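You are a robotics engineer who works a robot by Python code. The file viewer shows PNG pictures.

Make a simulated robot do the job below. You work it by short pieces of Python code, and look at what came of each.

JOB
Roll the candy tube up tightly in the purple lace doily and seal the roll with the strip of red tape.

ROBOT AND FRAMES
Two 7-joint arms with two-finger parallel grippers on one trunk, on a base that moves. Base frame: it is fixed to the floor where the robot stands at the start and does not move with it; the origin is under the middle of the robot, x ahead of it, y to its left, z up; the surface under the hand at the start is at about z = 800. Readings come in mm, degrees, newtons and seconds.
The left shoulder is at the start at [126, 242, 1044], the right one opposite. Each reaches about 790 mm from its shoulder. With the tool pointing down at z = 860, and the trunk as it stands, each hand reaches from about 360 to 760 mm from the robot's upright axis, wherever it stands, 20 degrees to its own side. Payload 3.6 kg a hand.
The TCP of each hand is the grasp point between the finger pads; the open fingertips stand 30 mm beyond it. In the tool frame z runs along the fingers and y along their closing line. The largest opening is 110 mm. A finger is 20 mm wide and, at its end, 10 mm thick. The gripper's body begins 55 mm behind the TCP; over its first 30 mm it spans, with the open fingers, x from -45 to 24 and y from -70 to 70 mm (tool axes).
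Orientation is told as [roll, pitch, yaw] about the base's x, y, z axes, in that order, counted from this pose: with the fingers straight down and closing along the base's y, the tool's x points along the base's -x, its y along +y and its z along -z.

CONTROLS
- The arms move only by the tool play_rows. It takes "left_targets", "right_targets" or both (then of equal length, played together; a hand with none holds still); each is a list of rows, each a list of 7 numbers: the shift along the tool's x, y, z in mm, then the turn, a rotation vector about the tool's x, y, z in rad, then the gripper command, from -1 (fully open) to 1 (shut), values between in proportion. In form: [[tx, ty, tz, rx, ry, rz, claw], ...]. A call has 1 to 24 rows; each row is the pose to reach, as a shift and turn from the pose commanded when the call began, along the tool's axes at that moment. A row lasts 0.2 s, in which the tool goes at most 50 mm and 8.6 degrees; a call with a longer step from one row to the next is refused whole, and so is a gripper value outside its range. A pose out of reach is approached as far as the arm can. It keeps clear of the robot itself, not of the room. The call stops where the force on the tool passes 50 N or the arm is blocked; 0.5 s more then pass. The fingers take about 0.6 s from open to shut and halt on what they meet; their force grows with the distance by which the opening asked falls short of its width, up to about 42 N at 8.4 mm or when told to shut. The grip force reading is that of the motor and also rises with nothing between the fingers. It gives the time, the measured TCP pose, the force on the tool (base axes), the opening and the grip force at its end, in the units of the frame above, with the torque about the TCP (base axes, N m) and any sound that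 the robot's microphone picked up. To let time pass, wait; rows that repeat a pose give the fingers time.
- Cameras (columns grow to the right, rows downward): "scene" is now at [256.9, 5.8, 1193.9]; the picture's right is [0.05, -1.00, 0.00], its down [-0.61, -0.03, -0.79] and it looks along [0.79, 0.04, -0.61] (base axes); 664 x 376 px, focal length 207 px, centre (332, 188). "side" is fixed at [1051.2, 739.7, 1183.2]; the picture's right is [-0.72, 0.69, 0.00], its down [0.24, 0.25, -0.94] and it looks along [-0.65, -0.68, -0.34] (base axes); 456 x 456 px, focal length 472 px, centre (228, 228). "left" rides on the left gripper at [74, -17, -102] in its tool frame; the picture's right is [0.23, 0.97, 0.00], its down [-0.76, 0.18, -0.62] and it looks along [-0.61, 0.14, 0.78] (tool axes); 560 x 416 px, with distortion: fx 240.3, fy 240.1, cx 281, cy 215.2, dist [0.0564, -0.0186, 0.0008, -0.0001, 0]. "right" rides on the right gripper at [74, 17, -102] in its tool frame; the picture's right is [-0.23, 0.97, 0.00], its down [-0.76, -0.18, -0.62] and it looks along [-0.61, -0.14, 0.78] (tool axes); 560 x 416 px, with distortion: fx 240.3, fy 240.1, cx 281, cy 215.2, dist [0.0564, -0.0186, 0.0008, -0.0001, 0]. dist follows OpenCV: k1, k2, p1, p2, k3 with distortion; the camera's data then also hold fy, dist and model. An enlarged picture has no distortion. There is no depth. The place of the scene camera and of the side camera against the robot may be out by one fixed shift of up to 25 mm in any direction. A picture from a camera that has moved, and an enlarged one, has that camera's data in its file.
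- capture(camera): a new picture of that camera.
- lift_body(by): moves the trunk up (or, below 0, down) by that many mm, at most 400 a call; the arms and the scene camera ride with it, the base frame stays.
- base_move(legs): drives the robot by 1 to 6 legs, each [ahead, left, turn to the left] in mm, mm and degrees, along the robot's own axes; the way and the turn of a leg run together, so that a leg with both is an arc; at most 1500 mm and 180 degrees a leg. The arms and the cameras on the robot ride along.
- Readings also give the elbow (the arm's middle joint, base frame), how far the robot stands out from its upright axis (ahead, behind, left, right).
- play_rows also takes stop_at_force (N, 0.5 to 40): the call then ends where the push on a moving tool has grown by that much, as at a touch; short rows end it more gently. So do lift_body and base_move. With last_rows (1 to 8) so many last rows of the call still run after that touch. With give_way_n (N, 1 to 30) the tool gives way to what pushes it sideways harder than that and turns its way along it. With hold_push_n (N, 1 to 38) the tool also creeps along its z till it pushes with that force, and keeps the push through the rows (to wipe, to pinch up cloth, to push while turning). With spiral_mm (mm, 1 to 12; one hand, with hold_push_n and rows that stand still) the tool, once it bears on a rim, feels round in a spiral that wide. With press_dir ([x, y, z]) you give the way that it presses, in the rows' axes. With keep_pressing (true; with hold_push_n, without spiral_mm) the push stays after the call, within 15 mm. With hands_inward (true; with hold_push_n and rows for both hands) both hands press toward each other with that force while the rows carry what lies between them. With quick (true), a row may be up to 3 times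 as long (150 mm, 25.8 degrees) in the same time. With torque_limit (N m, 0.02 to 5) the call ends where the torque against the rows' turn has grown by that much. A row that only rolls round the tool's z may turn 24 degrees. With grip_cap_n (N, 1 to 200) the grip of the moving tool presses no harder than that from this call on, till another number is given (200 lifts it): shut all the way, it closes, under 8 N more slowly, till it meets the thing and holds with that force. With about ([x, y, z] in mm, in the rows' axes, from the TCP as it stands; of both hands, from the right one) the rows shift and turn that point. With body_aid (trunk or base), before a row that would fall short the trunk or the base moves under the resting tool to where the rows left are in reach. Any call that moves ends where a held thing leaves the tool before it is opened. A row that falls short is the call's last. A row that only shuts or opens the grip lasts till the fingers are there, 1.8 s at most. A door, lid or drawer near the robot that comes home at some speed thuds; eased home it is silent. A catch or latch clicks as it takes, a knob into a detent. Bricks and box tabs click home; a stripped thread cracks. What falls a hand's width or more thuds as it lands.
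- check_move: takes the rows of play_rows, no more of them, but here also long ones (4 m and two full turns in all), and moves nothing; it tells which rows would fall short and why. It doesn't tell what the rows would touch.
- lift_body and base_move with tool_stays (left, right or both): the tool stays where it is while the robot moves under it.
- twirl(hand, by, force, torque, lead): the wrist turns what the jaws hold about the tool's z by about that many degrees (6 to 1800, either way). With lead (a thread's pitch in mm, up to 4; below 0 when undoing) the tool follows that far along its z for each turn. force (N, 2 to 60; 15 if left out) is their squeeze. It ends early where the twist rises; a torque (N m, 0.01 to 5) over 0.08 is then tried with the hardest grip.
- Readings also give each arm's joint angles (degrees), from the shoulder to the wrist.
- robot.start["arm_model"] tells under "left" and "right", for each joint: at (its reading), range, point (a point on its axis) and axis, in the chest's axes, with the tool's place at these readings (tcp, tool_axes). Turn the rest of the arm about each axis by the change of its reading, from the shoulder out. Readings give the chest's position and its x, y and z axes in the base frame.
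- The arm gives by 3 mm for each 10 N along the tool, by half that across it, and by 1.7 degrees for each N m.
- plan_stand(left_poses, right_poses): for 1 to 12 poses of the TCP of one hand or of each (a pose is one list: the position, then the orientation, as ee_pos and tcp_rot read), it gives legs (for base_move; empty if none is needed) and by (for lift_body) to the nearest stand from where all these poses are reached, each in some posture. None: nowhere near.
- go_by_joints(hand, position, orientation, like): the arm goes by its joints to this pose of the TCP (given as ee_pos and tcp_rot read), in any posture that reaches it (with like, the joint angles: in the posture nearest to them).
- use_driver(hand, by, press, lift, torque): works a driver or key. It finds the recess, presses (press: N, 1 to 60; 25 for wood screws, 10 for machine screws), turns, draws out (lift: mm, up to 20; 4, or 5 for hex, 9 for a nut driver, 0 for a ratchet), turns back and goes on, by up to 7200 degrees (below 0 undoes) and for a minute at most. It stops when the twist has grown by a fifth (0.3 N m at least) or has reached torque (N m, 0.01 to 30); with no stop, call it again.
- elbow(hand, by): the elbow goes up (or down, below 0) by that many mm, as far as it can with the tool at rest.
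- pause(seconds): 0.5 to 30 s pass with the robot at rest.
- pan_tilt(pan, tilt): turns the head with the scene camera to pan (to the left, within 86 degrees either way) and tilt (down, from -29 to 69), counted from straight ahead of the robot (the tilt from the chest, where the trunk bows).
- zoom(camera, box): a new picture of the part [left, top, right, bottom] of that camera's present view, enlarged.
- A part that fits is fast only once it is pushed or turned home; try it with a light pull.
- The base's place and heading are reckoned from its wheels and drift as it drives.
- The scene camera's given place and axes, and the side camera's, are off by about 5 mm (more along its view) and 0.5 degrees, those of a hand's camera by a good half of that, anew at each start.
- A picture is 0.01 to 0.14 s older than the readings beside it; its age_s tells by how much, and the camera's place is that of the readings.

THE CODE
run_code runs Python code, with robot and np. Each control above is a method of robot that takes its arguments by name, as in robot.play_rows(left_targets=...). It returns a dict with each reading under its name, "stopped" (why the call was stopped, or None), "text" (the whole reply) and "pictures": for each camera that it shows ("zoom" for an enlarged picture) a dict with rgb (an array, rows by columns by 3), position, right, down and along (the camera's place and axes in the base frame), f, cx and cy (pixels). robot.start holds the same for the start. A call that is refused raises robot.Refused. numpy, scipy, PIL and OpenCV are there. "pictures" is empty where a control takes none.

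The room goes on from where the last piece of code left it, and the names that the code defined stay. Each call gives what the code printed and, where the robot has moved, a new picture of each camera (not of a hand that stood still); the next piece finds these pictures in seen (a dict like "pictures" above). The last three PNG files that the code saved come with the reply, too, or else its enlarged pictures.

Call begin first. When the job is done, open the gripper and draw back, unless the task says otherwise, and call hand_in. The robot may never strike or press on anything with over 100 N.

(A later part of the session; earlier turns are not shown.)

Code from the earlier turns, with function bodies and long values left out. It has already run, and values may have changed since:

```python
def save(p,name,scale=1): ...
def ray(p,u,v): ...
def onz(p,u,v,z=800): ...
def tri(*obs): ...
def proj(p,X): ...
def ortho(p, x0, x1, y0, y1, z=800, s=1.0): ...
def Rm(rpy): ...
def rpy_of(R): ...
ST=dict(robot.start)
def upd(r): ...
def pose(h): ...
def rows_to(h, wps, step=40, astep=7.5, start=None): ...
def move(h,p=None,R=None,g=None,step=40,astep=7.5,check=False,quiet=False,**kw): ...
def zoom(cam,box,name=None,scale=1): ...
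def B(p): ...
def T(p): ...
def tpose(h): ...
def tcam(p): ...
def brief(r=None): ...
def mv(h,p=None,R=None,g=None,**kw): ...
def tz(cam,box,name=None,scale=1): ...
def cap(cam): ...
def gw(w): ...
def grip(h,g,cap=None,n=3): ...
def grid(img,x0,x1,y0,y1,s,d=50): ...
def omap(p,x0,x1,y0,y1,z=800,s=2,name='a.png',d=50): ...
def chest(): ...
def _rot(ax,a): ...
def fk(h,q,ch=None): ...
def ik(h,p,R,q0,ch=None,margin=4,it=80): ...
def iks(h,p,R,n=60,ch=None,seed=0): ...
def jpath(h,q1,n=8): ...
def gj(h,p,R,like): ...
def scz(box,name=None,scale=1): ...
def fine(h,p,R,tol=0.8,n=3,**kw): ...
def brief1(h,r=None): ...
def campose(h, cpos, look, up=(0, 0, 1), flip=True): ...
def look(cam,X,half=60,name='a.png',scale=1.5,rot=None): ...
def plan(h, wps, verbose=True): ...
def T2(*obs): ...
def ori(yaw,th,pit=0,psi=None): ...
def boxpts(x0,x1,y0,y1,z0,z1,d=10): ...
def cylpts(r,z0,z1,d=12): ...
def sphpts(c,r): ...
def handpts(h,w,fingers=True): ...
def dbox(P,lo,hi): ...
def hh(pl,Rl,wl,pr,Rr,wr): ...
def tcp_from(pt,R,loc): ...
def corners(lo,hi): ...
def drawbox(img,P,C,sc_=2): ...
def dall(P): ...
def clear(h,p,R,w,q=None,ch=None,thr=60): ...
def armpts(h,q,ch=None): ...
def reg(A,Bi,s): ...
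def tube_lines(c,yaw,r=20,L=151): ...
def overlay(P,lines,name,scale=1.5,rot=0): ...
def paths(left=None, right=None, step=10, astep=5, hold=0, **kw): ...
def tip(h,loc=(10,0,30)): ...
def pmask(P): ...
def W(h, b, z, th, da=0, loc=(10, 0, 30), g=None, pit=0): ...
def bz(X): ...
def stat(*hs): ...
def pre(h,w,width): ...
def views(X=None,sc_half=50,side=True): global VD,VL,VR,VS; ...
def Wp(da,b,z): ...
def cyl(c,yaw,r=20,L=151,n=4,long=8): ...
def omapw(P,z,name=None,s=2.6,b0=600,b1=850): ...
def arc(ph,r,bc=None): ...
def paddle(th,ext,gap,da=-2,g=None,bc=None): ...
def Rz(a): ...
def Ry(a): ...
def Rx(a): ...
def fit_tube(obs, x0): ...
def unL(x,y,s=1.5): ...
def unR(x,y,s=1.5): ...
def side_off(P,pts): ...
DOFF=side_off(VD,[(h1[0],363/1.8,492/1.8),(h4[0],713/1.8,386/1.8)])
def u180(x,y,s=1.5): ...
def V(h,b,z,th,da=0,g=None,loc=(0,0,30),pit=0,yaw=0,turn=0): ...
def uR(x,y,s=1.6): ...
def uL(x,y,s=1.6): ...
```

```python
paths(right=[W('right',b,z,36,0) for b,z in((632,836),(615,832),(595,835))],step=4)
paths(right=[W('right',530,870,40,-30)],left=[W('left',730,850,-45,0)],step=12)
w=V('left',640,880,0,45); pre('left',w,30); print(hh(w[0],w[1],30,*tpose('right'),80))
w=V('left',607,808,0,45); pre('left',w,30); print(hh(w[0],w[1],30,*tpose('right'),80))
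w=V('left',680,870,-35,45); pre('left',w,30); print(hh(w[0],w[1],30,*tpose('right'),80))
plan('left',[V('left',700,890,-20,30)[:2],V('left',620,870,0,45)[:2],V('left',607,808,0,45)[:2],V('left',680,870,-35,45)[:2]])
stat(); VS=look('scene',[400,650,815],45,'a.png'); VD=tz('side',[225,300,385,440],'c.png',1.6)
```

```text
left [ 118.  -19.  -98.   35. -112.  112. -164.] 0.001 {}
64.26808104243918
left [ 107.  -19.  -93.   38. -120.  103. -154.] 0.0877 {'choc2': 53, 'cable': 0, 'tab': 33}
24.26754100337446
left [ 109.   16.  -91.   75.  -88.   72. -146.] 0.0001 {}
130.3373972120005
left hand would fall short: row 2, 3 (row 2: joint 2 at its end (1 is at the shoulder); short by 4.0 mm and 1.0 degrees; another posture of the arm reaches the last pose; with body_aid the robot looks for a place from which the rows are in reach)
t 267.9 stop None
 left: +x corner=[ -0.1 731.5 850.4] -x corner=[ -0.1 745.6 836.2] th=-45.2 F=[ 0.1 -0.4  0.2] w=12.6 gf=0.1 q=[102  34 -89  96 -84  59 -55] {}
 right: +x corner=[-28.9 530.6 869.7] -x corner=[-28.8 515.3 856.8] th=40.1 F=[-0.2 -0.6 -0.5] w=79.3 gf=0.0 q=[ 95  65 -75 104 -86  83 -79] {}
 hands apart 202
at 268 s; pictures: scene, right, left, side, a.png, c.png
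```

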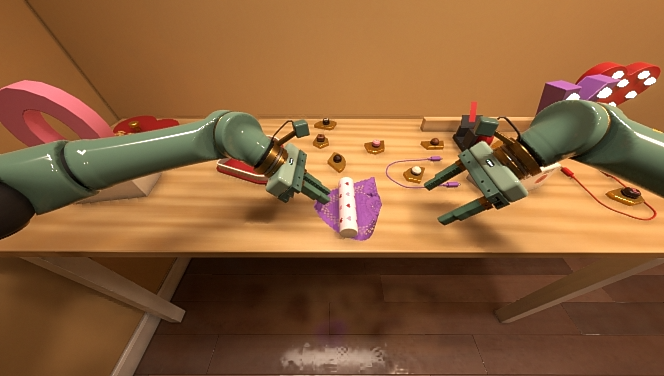

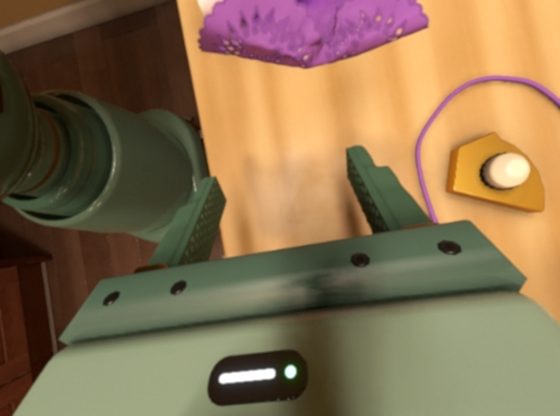

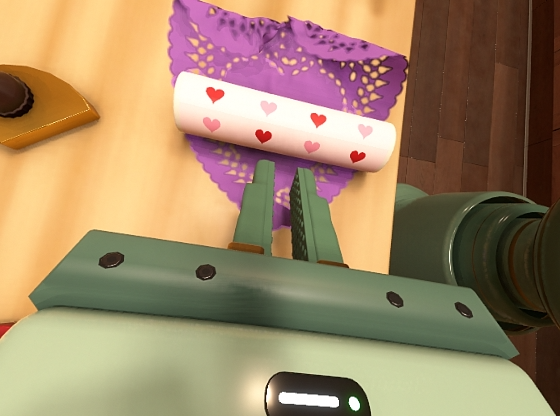

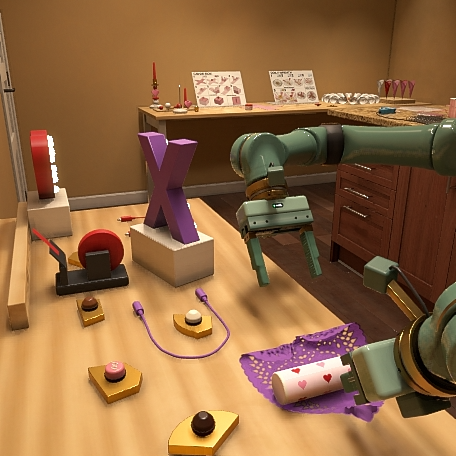

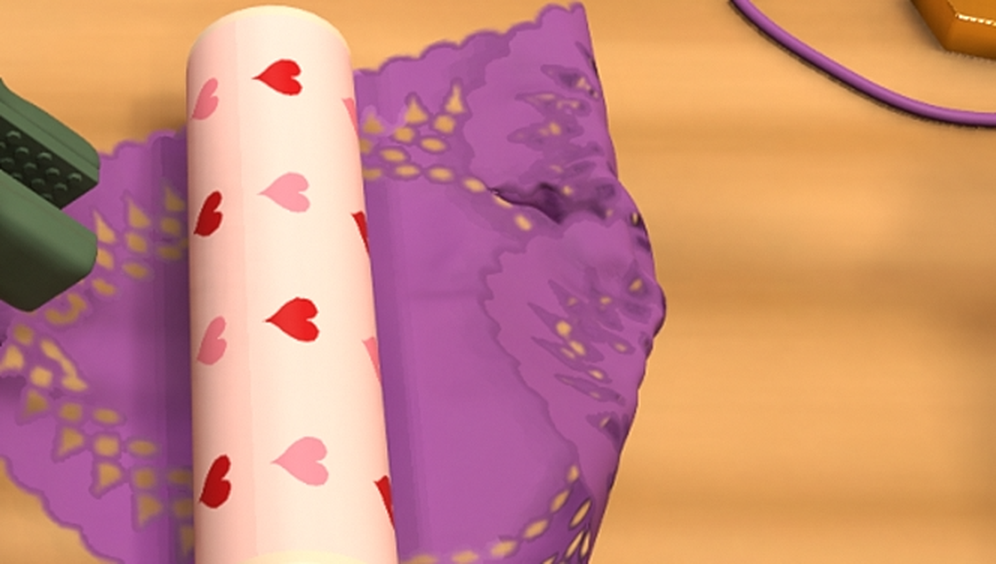

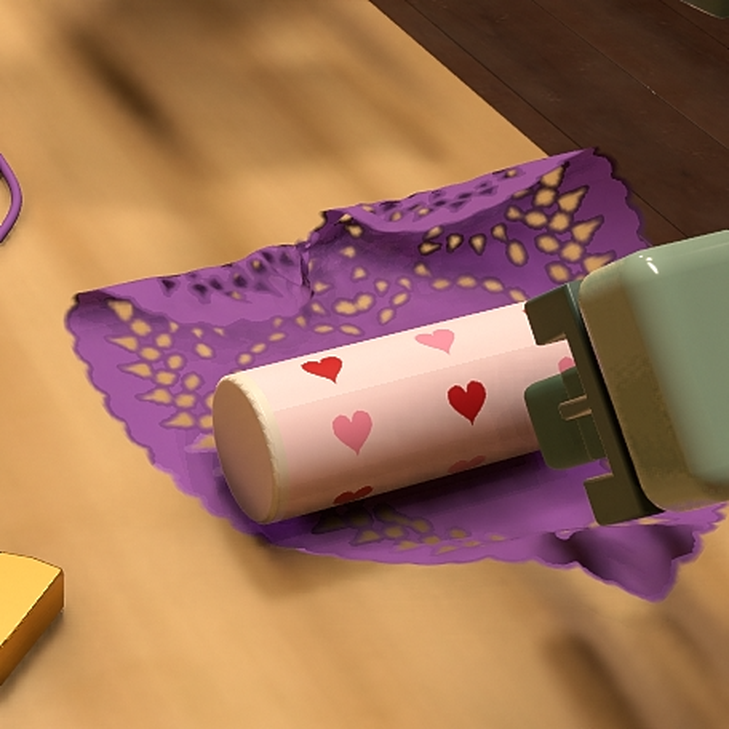

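```python
paths(left=[W('left',750,845,-50,0)],step=10)
w=V('right',638,850,-12,46); pre('right',w,44); print(hh(*tpose('left'),12,w[0],w[1],44))
paths(right=[V('right',570,890,15,10,gw(44),turn=-30),V('right',632,862,-10,46)],step=12,astep=7); stat()
VS=look('scene',[400,650,815],45,'a.png'); VR=look('right',[435,640,812],100,'b.png');  VD=tz('side',[225,300,385,440],'c.png',1.6)
```

```text
right [ 121.   13. -106.   74. -117.  112. -157.] 0.0 {'cable': 49}
63.034144407568846
t 273.0 stop None
 left: +x corner=[ -1.  749.4 845.1] -x corner=[ -0.9 762.3 829.8] th=-49.8 F=[-0.2  0.   0.2] w=12.6 gf=0.0 q=[ 97  39 -86  97 -80  57 -61] {}
 right: +x corner=[ 34.3 632.2 862.6] -x corner=[ 54.3 632.3 862.6] th=-10.2 F=[ 0.1  0.7 -0.2] w=45.3 gf=0.1 q=[ 122   16 -106   76 -115  111 -157] {}
 hands apart 69
at 273 s; pictures: scene, right, left, side, a.png, b.png, c.png
```

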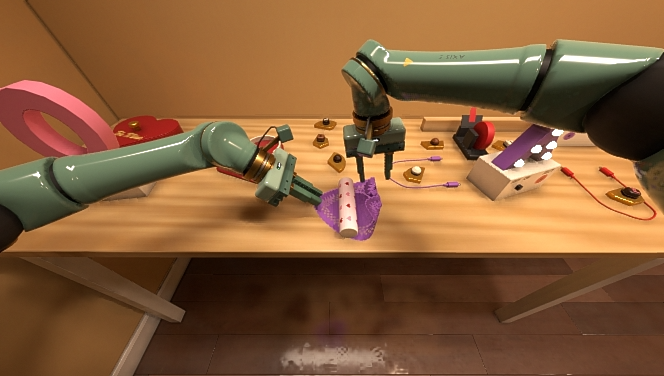

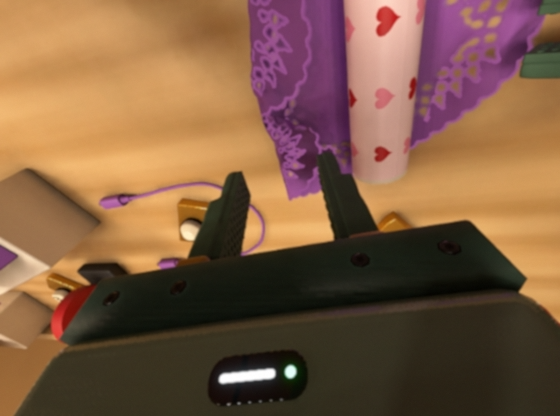

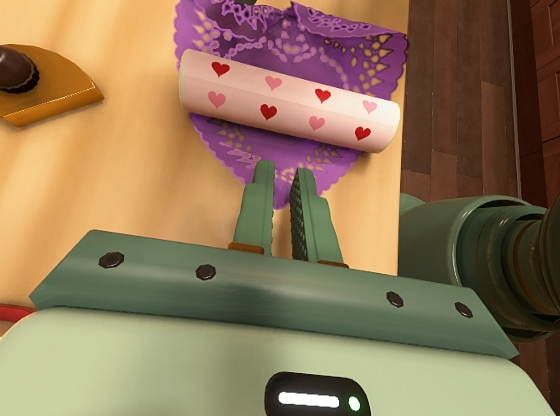

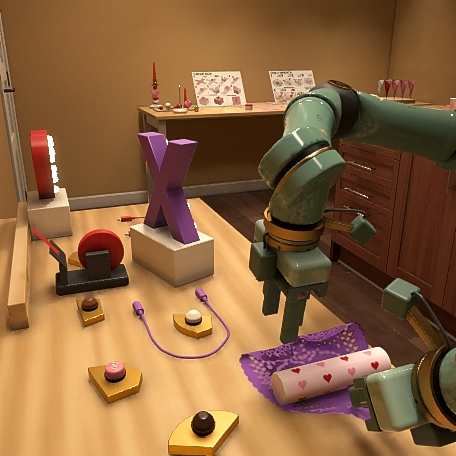

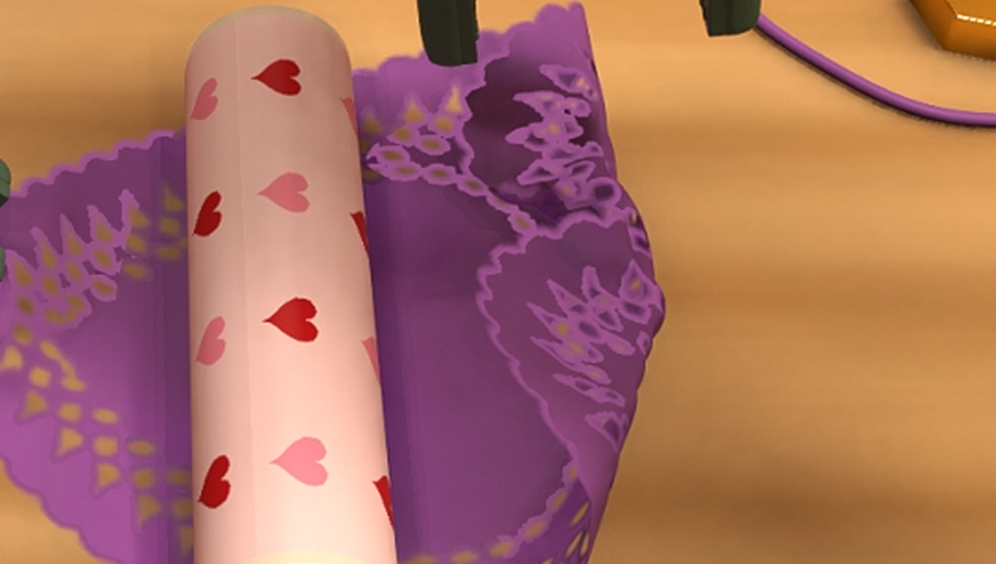

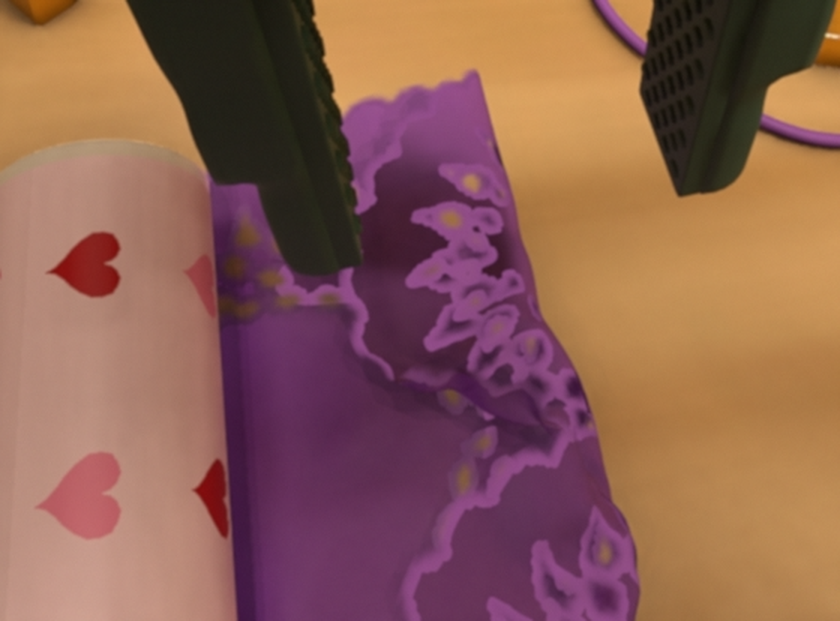

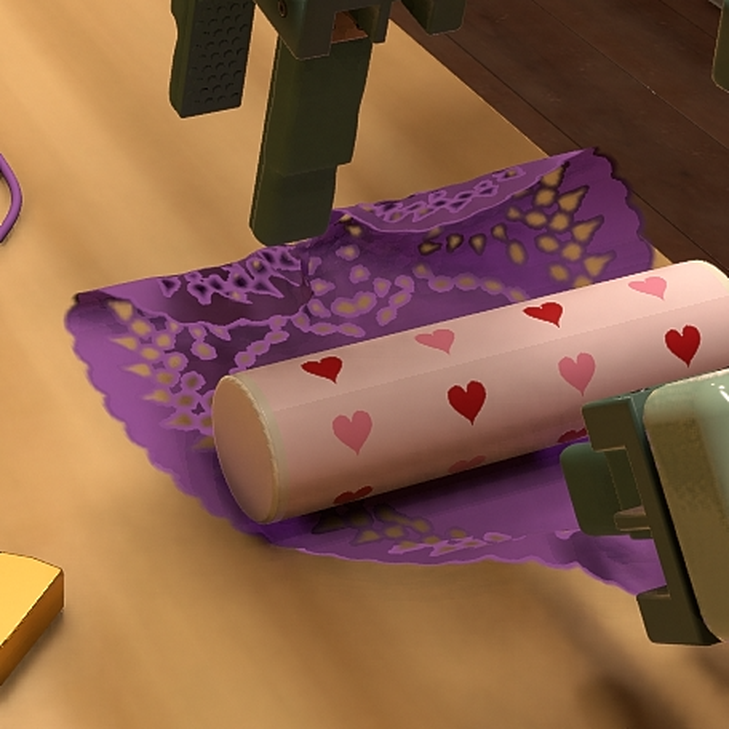

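```python
for n,a_,b_ in(('edge',(464,135),(343,280)),('spike',(506,138),(408,275)),('spike2',(514,97),(413,218)),('corner',(580,5),(475,72)),('heart',(252,77),(48,270)),('nearedge',(478,295),(403,598))):
    X,e=tri((VS,a_[0]/1.5,a_[1]/1.5),(VR,*u180(*b_))); print(n,bz(X),e)
VDc=dict(VD); VDc['position']=VD['position']+DOFF
print(bz(tri((VDc,75/1.6,294/1.6),(VR,*u180(475,72)))[0]), bz(tri((VDc,302/1.6,370/1.6),(VR,*u180(48,270)))[0]))
```

```text
edge [ 52.9 653.  815.6] [0.0, 0.0]
spike [ 52.2 642.5 815.5] [1.3, 1.3]
spike2 [ 61.9 640.1 818.7] [1.3, 1.3]
corner [ 95.7 620.6 816.4] [1.3, 1.3]
heart [ 54.2 700.2 831.3] [0.4, 0.4]
nearedge [ -0.6 653.8 823.5] [2.3, 2.3]
[ 90.3 622.2 823.1] [ 53.6 697.  837. ]
at 273 s; pictures: none, as the robot has not moved
```

```python
IN=(0,22.6,30)   # pad edge of the inner finger at 45 mm opening
paths(right=[V('right',655,835,-10,50,loc=IN),V('right',655,805,-10,50,loc=IN)],step=5,stop_at_force=4); print(bz(tip('right',IN)),ST['stopped'])
paths(right=[V('right',b,z,-10,50,loc=IN) for b,z in((649,805),(642,809),(634,815),(622,820))],step=3); print(bz(tip('right',IN)))
VS=look('scene',[400,650,815],45,'a.png'); VR=look('right',[435,625,825],100,'b.png');  VD=tz('side',[225,300,385,440],'c.png',1.6)
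```

```text
[ 49.  656.7 804.8] None
[ 50.  621.  820.1]
at 280 s; pictures: scene, right, side, a.png, b.png, c.png
```

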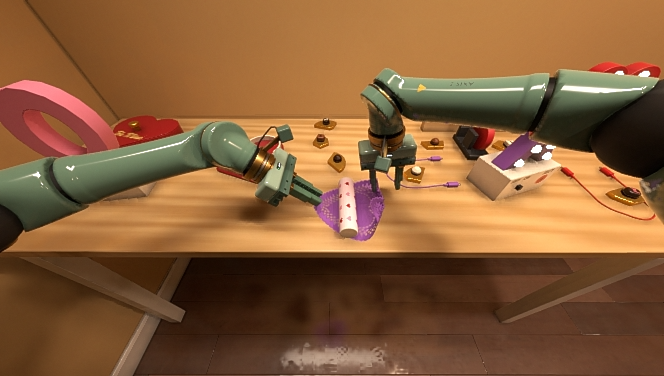

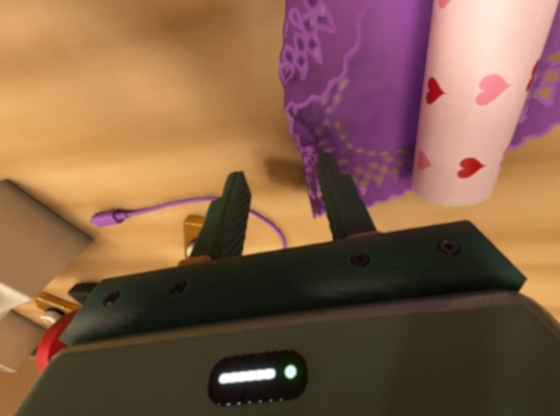

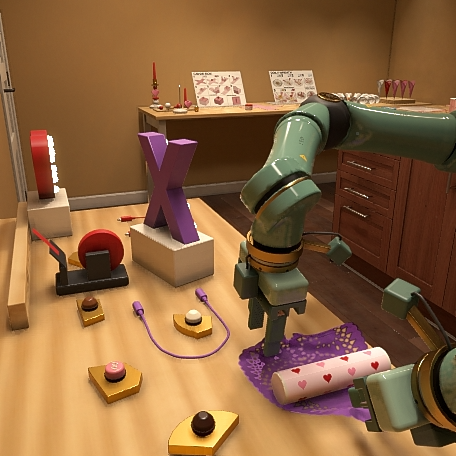

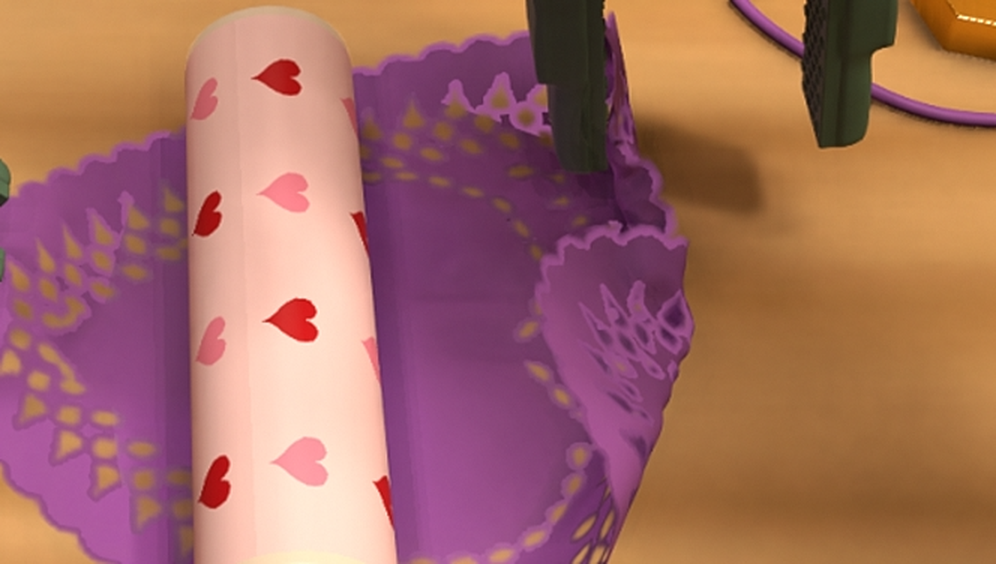

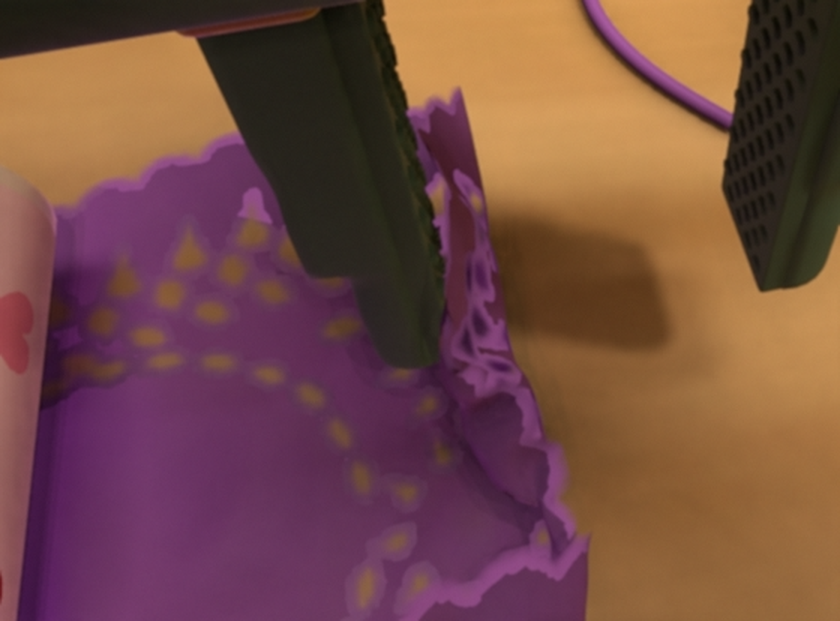

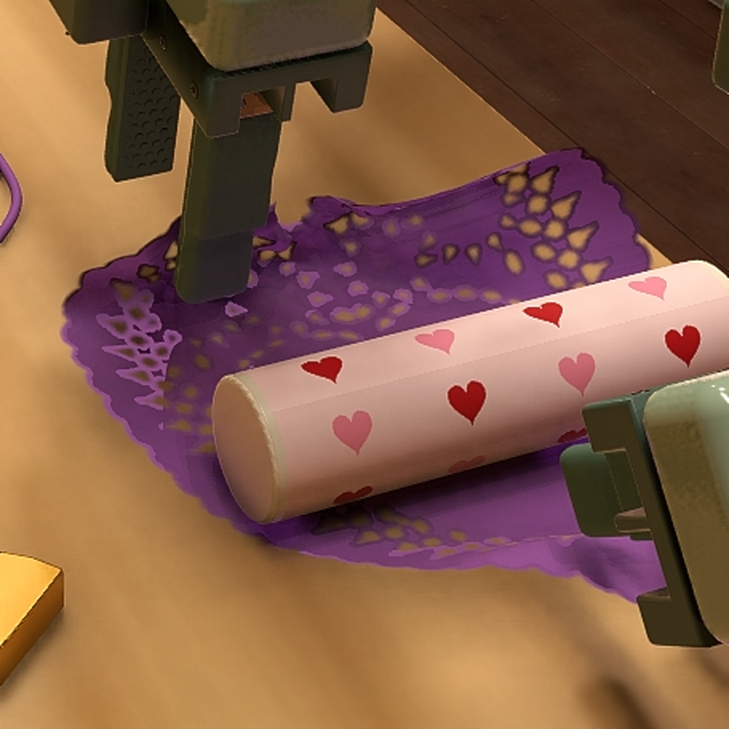

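```python
c=bz(tip('right',IN))
wp=[V('right',c[1],c[2]-2*min(1,(45-w)/10),-10,50,gw(w),loc=(0,w/2,30)) for w in (38,31,24,17,10,4,0)]
paths(right=wp,hold=5,grip_cap_n=10); stat('right')
paths(left=[W('left',725,828,-55,-20,g=gw(36)),W('left',713,823,-55,-20)],step=6)
print(hh(*tpose('left'),36,*V('right',682,868,-20,48)[:2],2))
paths(right=[V('right',b,z,th,48) for b,z,th in((620,830,-10),(628,848,-10),(645,864,-12),(668,872,-15))],step=4); stat()
views([390,665,840],55)
```

```text
t 282.3 stop None
 right: +x corner=[ 41.4 620.4 817.2] -x corner=[ 61.4 620.2 817.2] th=-10.3 F=[ 0.4 -0.3  0.4] w=1.8 gf=25.5 q=[ 118   16 -108   76 -116  106 -155] {}
 hands apart 69
4.456555447079935
t 289.5 stop None
 left: +x corner=[-18.4 712.5 822.2] -x corner=[-18.4 724.  805.8] th=-55.1 F=[1.4 0.6 0.2] w=36.5 gf=0.0 q=[ 91  36 -85  99 -80  48 -59] {'tab': 18}
 right: +x corner=[ 36.  667.4 871.6] -x corner=[ 56.  667.4 871.6] th=-14.8 F=[ 1.   0.8 -0.4] w=1.8 gf=25.7 q=[ 124    5 -109   68 -113  114 -159] {}
 hands apart 13
at 290 s; pictures: scene, right, left, side, a.png, b.png, c.png
```

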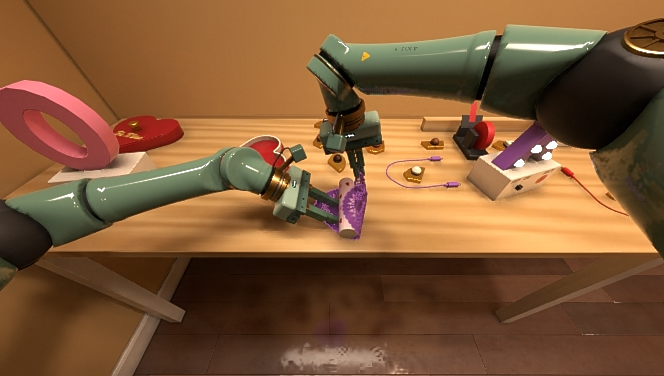

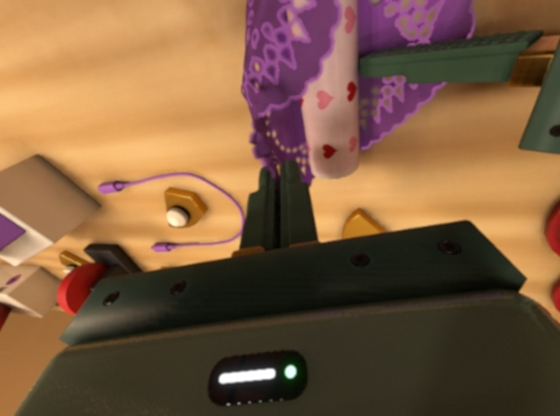

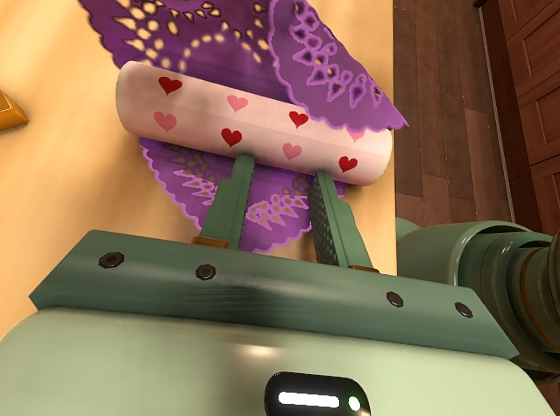

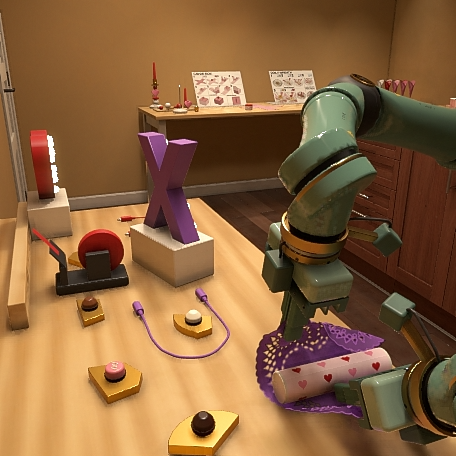

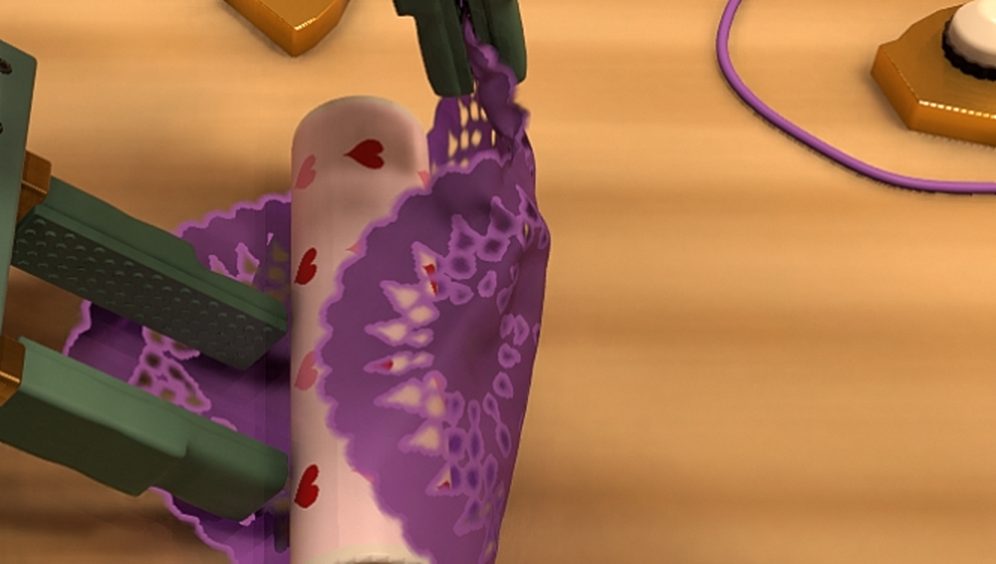

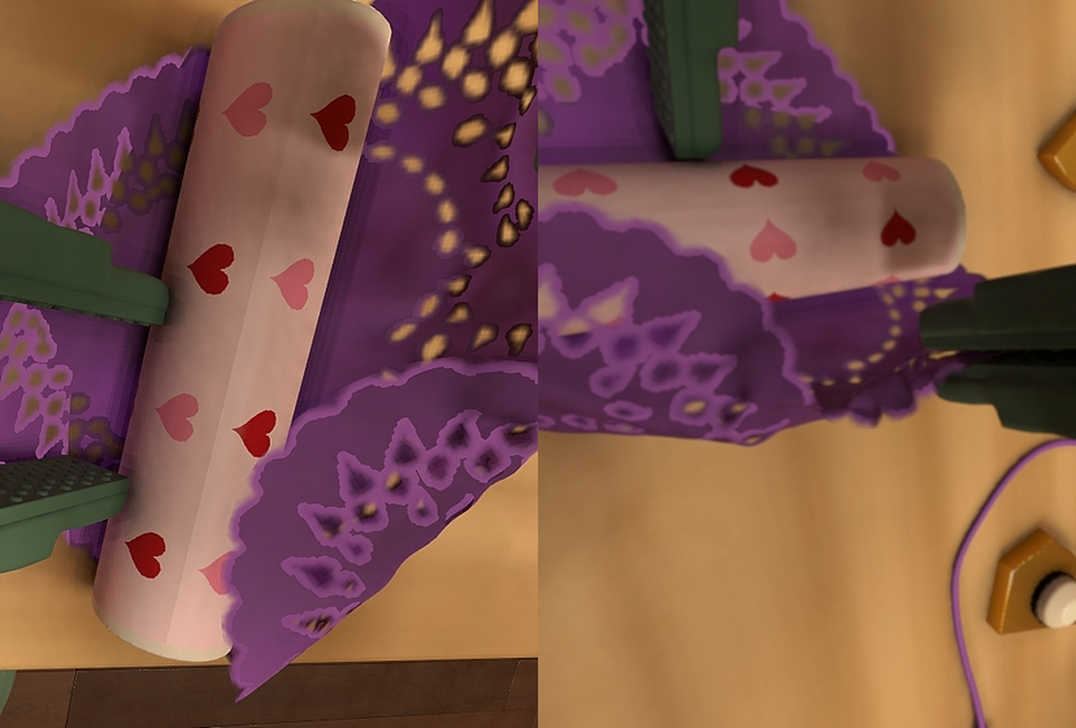

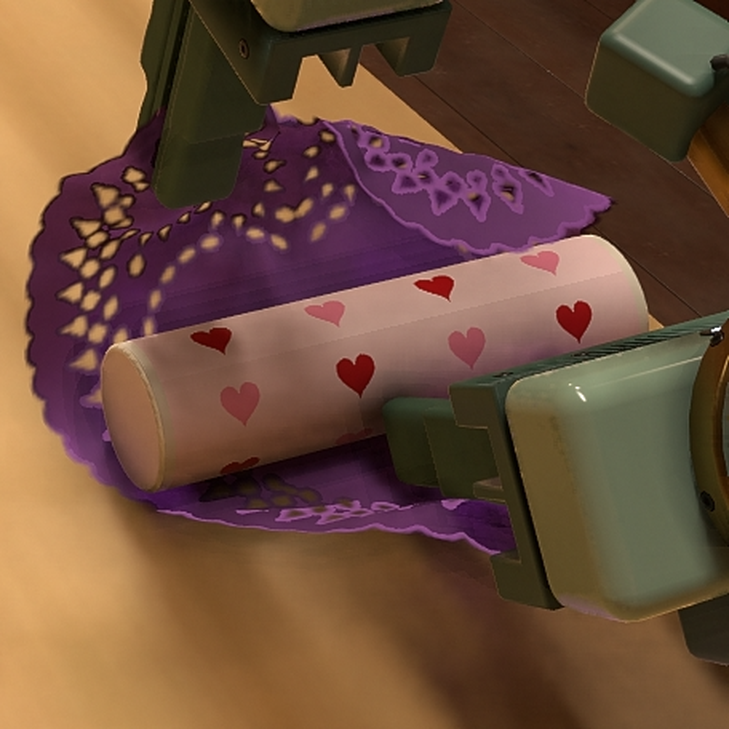

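```python
def VO(b,z,th,w,turn=0,da=46): return V('right',b,z,th,da,gw(w),loc=(0,-w/2,30),turn=turn)
for w_ in (VO(667,870,-10,12),VO(667,868,10,36,-5),VO(668,860,28,60,-12),VO(695,847,28,60,-12)):
    print(round(hh(*tpose('left'),36,w_[0],w_[1],55*(1-w_[2]))),end=' ')
pre('right',VO(695,847,28,60,-12),60)
paths(right=[VO(667,871,-10,10),VO(667,869,10,36,-5),VO(668,861,28,60,-12)],step=4,astep=4)
paths(right=[VO(676,853,28,60,-12),VO(686,849,28,60,-12),VO(696,847,28,60,-12)],step=4,stop_at_force=4); stat()
views([390,690,835],55)
```

```text
15 37 45 17 right [ 104.   26.  -82.   87. -108.   82. -132.] 0.0 {}
t 294.9 stop None
 left: +x corner=[-18.6 712.4 822.4] -x corner=[-18.6 723.9 806. ] th=-55.1 F=[ 0.3 -0.2  0.4] w=36.5 gf=0.1 q=[ 91  36 -85  99 -80  48 -58] {'tab': 18}
 right: +x corner=[ 41.9 722.  860.1] -x corner=[ 61.5 718.  860.2] th=27.6 F=[-0.2 -0.2  0.5] w=60.4 gf=0.1 q=[ 104   26  -82   86 -108   82 -132] {}
 hands apart 18
at 295 s; pictures: scene, right, side, a.png, b.png, c.png
```

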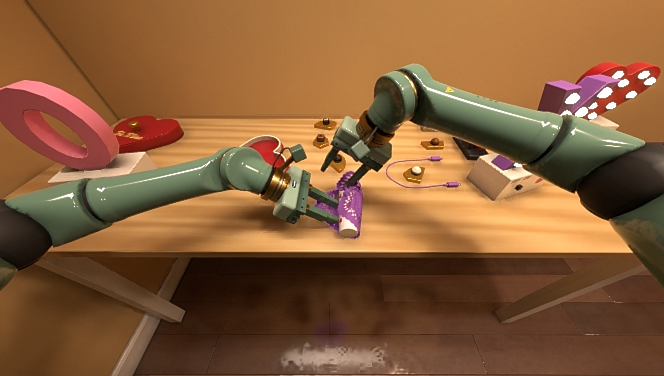

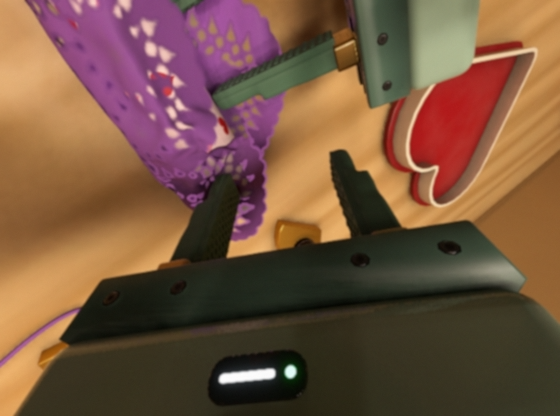

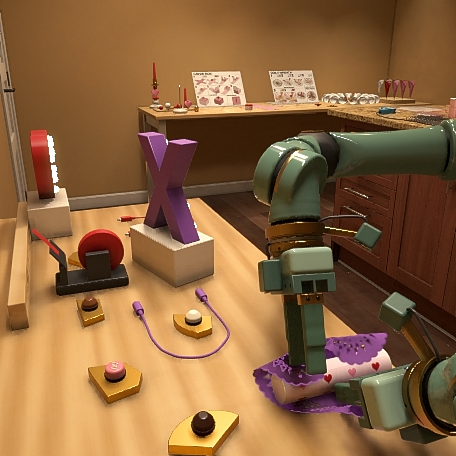

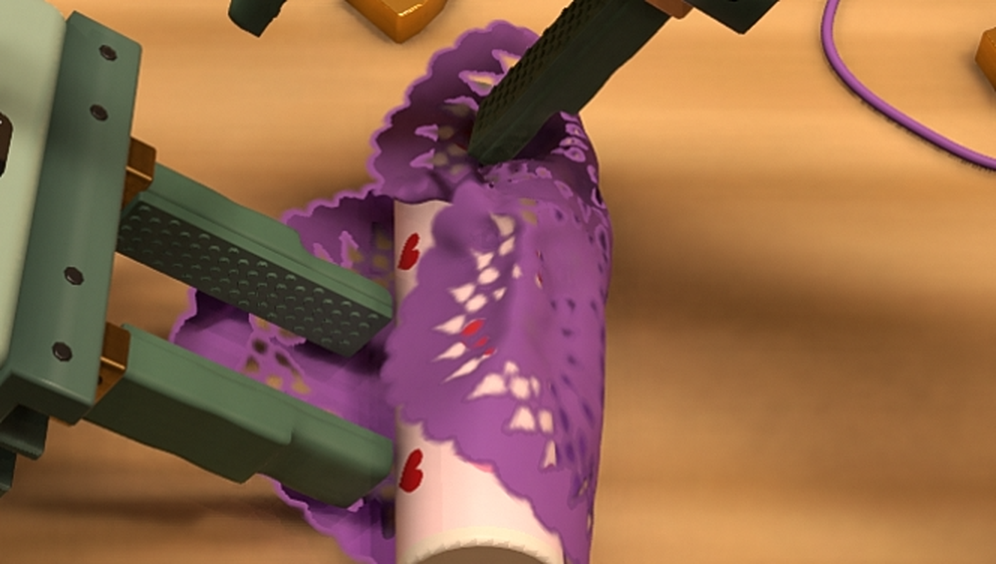

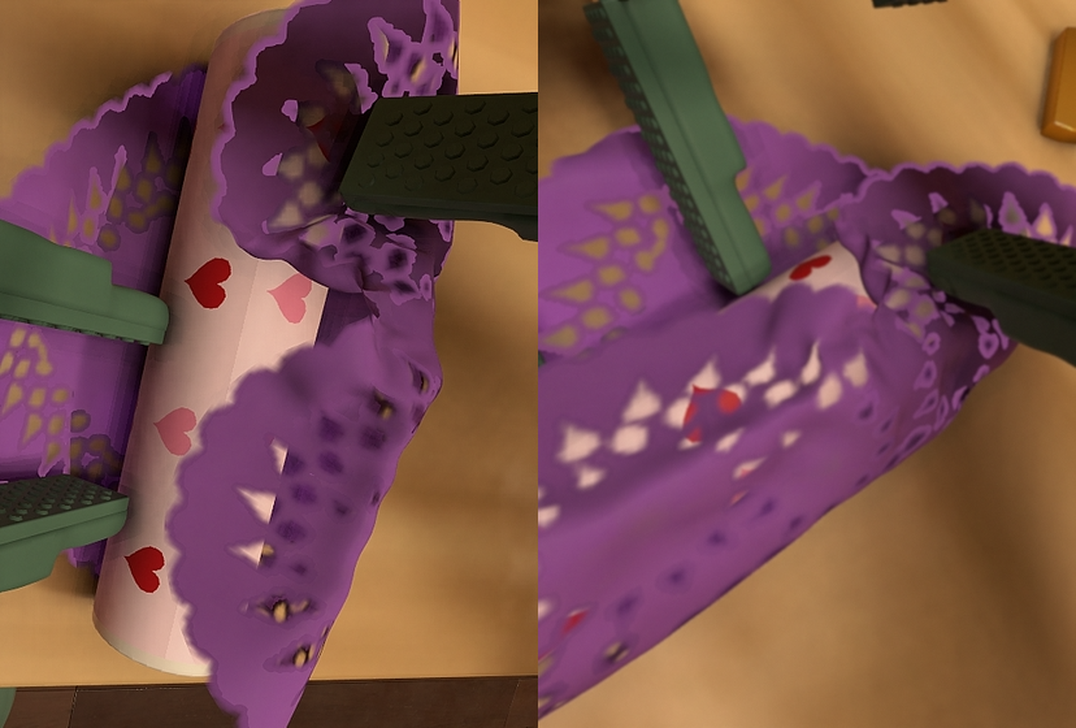

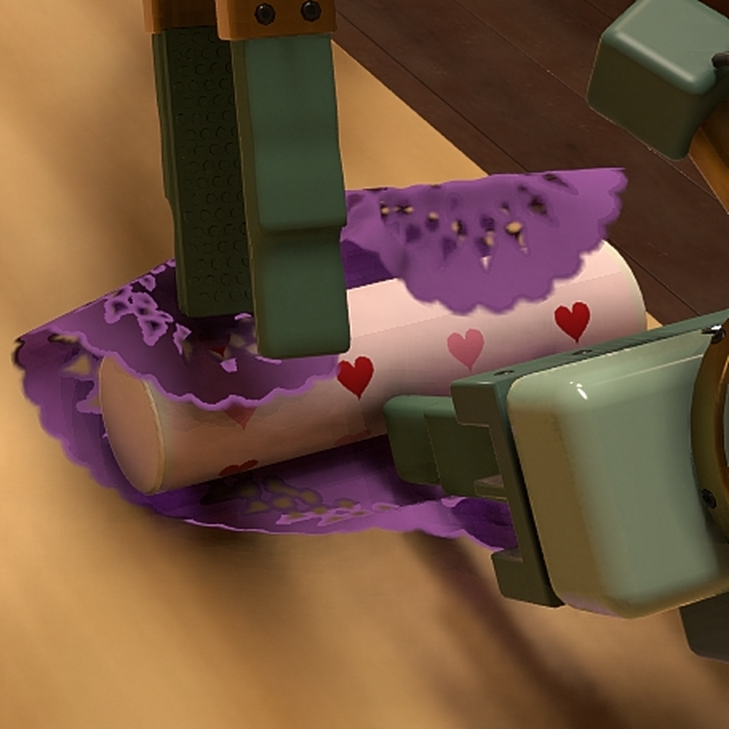

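```python
paths(right=[VO(696,858,28,60,-12),VO(690,882,28,60,-12)],step=4)
r=upd(robot.pause(seconds=1))
VS=look('scene',[390,685,830],50,'a.png'); VD=tz('side',[235,300,395,440],'c.png',1.6)
```

```text
at 299 s; pictures: scene, right, side, a.png, c.png
```

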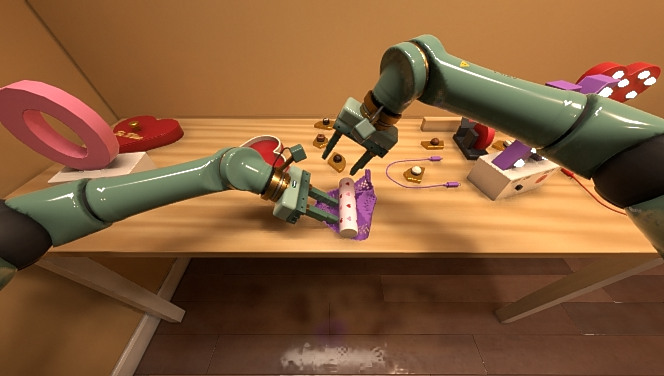

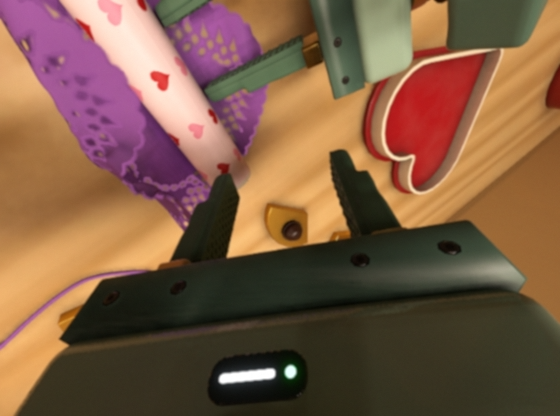

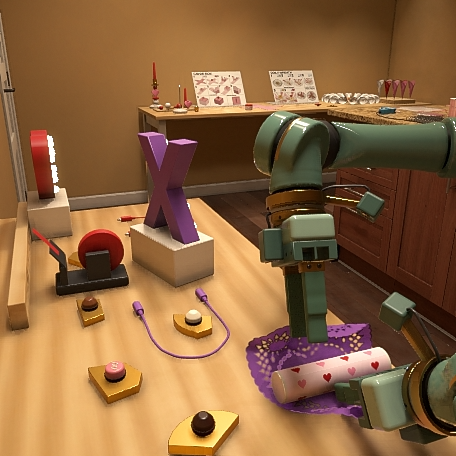

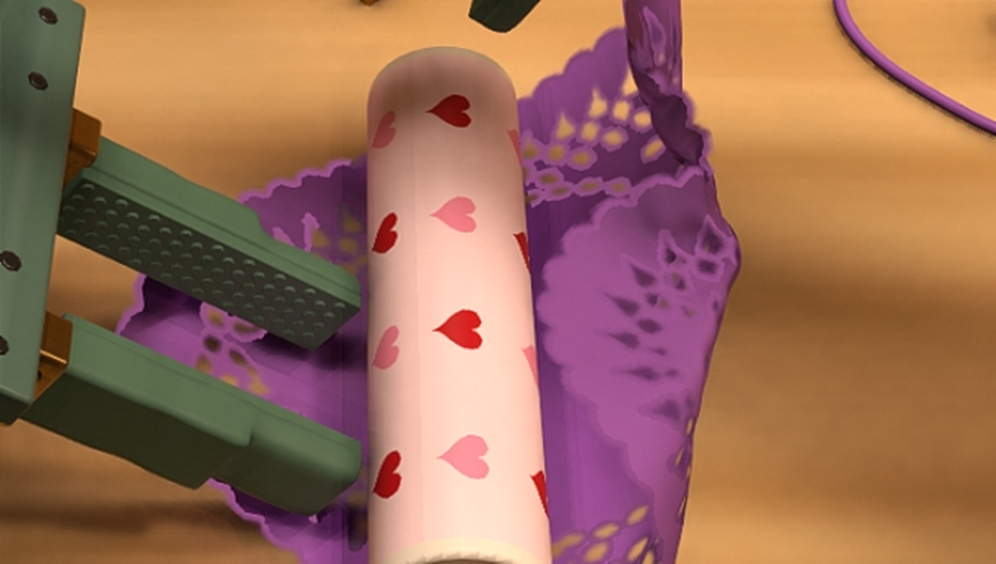

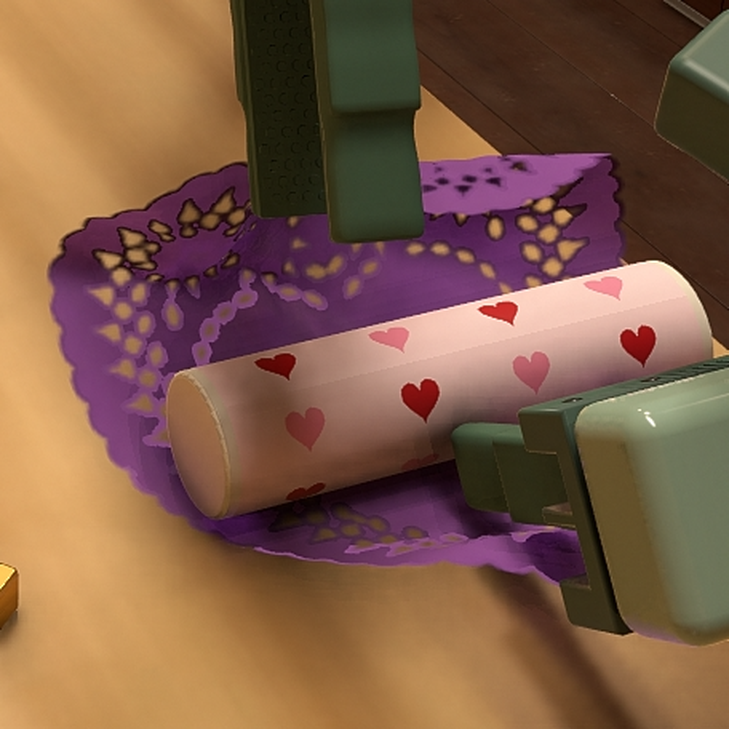

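```python
paths(right=[VO(680,900,28,60,-12),VO(590,905,28,60,-12,da=20)],step=12)
paths(right=[W('right',600,880,40,0,g=gw(84)),W('right',606,826,40,0)],left=[W('left',713,823,-54,0,g=gw(10)),W('left',712.5,822.5,-54,0)],step=10,astep=7)
paths(right=[W('right',630,820,40,0)],step=5); stat()
views([390,660,830],52)
```

```text
t 306.8 stop None
 left: +x corner=[ -0.3 712.  821.6] -x corner=[ -0.3 723.7 805.4] th=-54.1 F=[-0.4 -0.2  0.8] w=9.4 gf=0.1 q=[ 92  34 -85  94 -80  51 -62] {'tab': 18}
 right: +x corner=[ -0.9 630.6 820.9] -x corner=[ -0.9 615.3 808.1] th=39.9 F=[ 0.1  0.5 -0.4] w=84.2 gf=0.1 q=[ 88  48 -73 100 -96  76 -67] {'cable': 18}
 hands apart 86
at 307 s; pictures: scene, right, left, side, a.png, b.png, c.png
```

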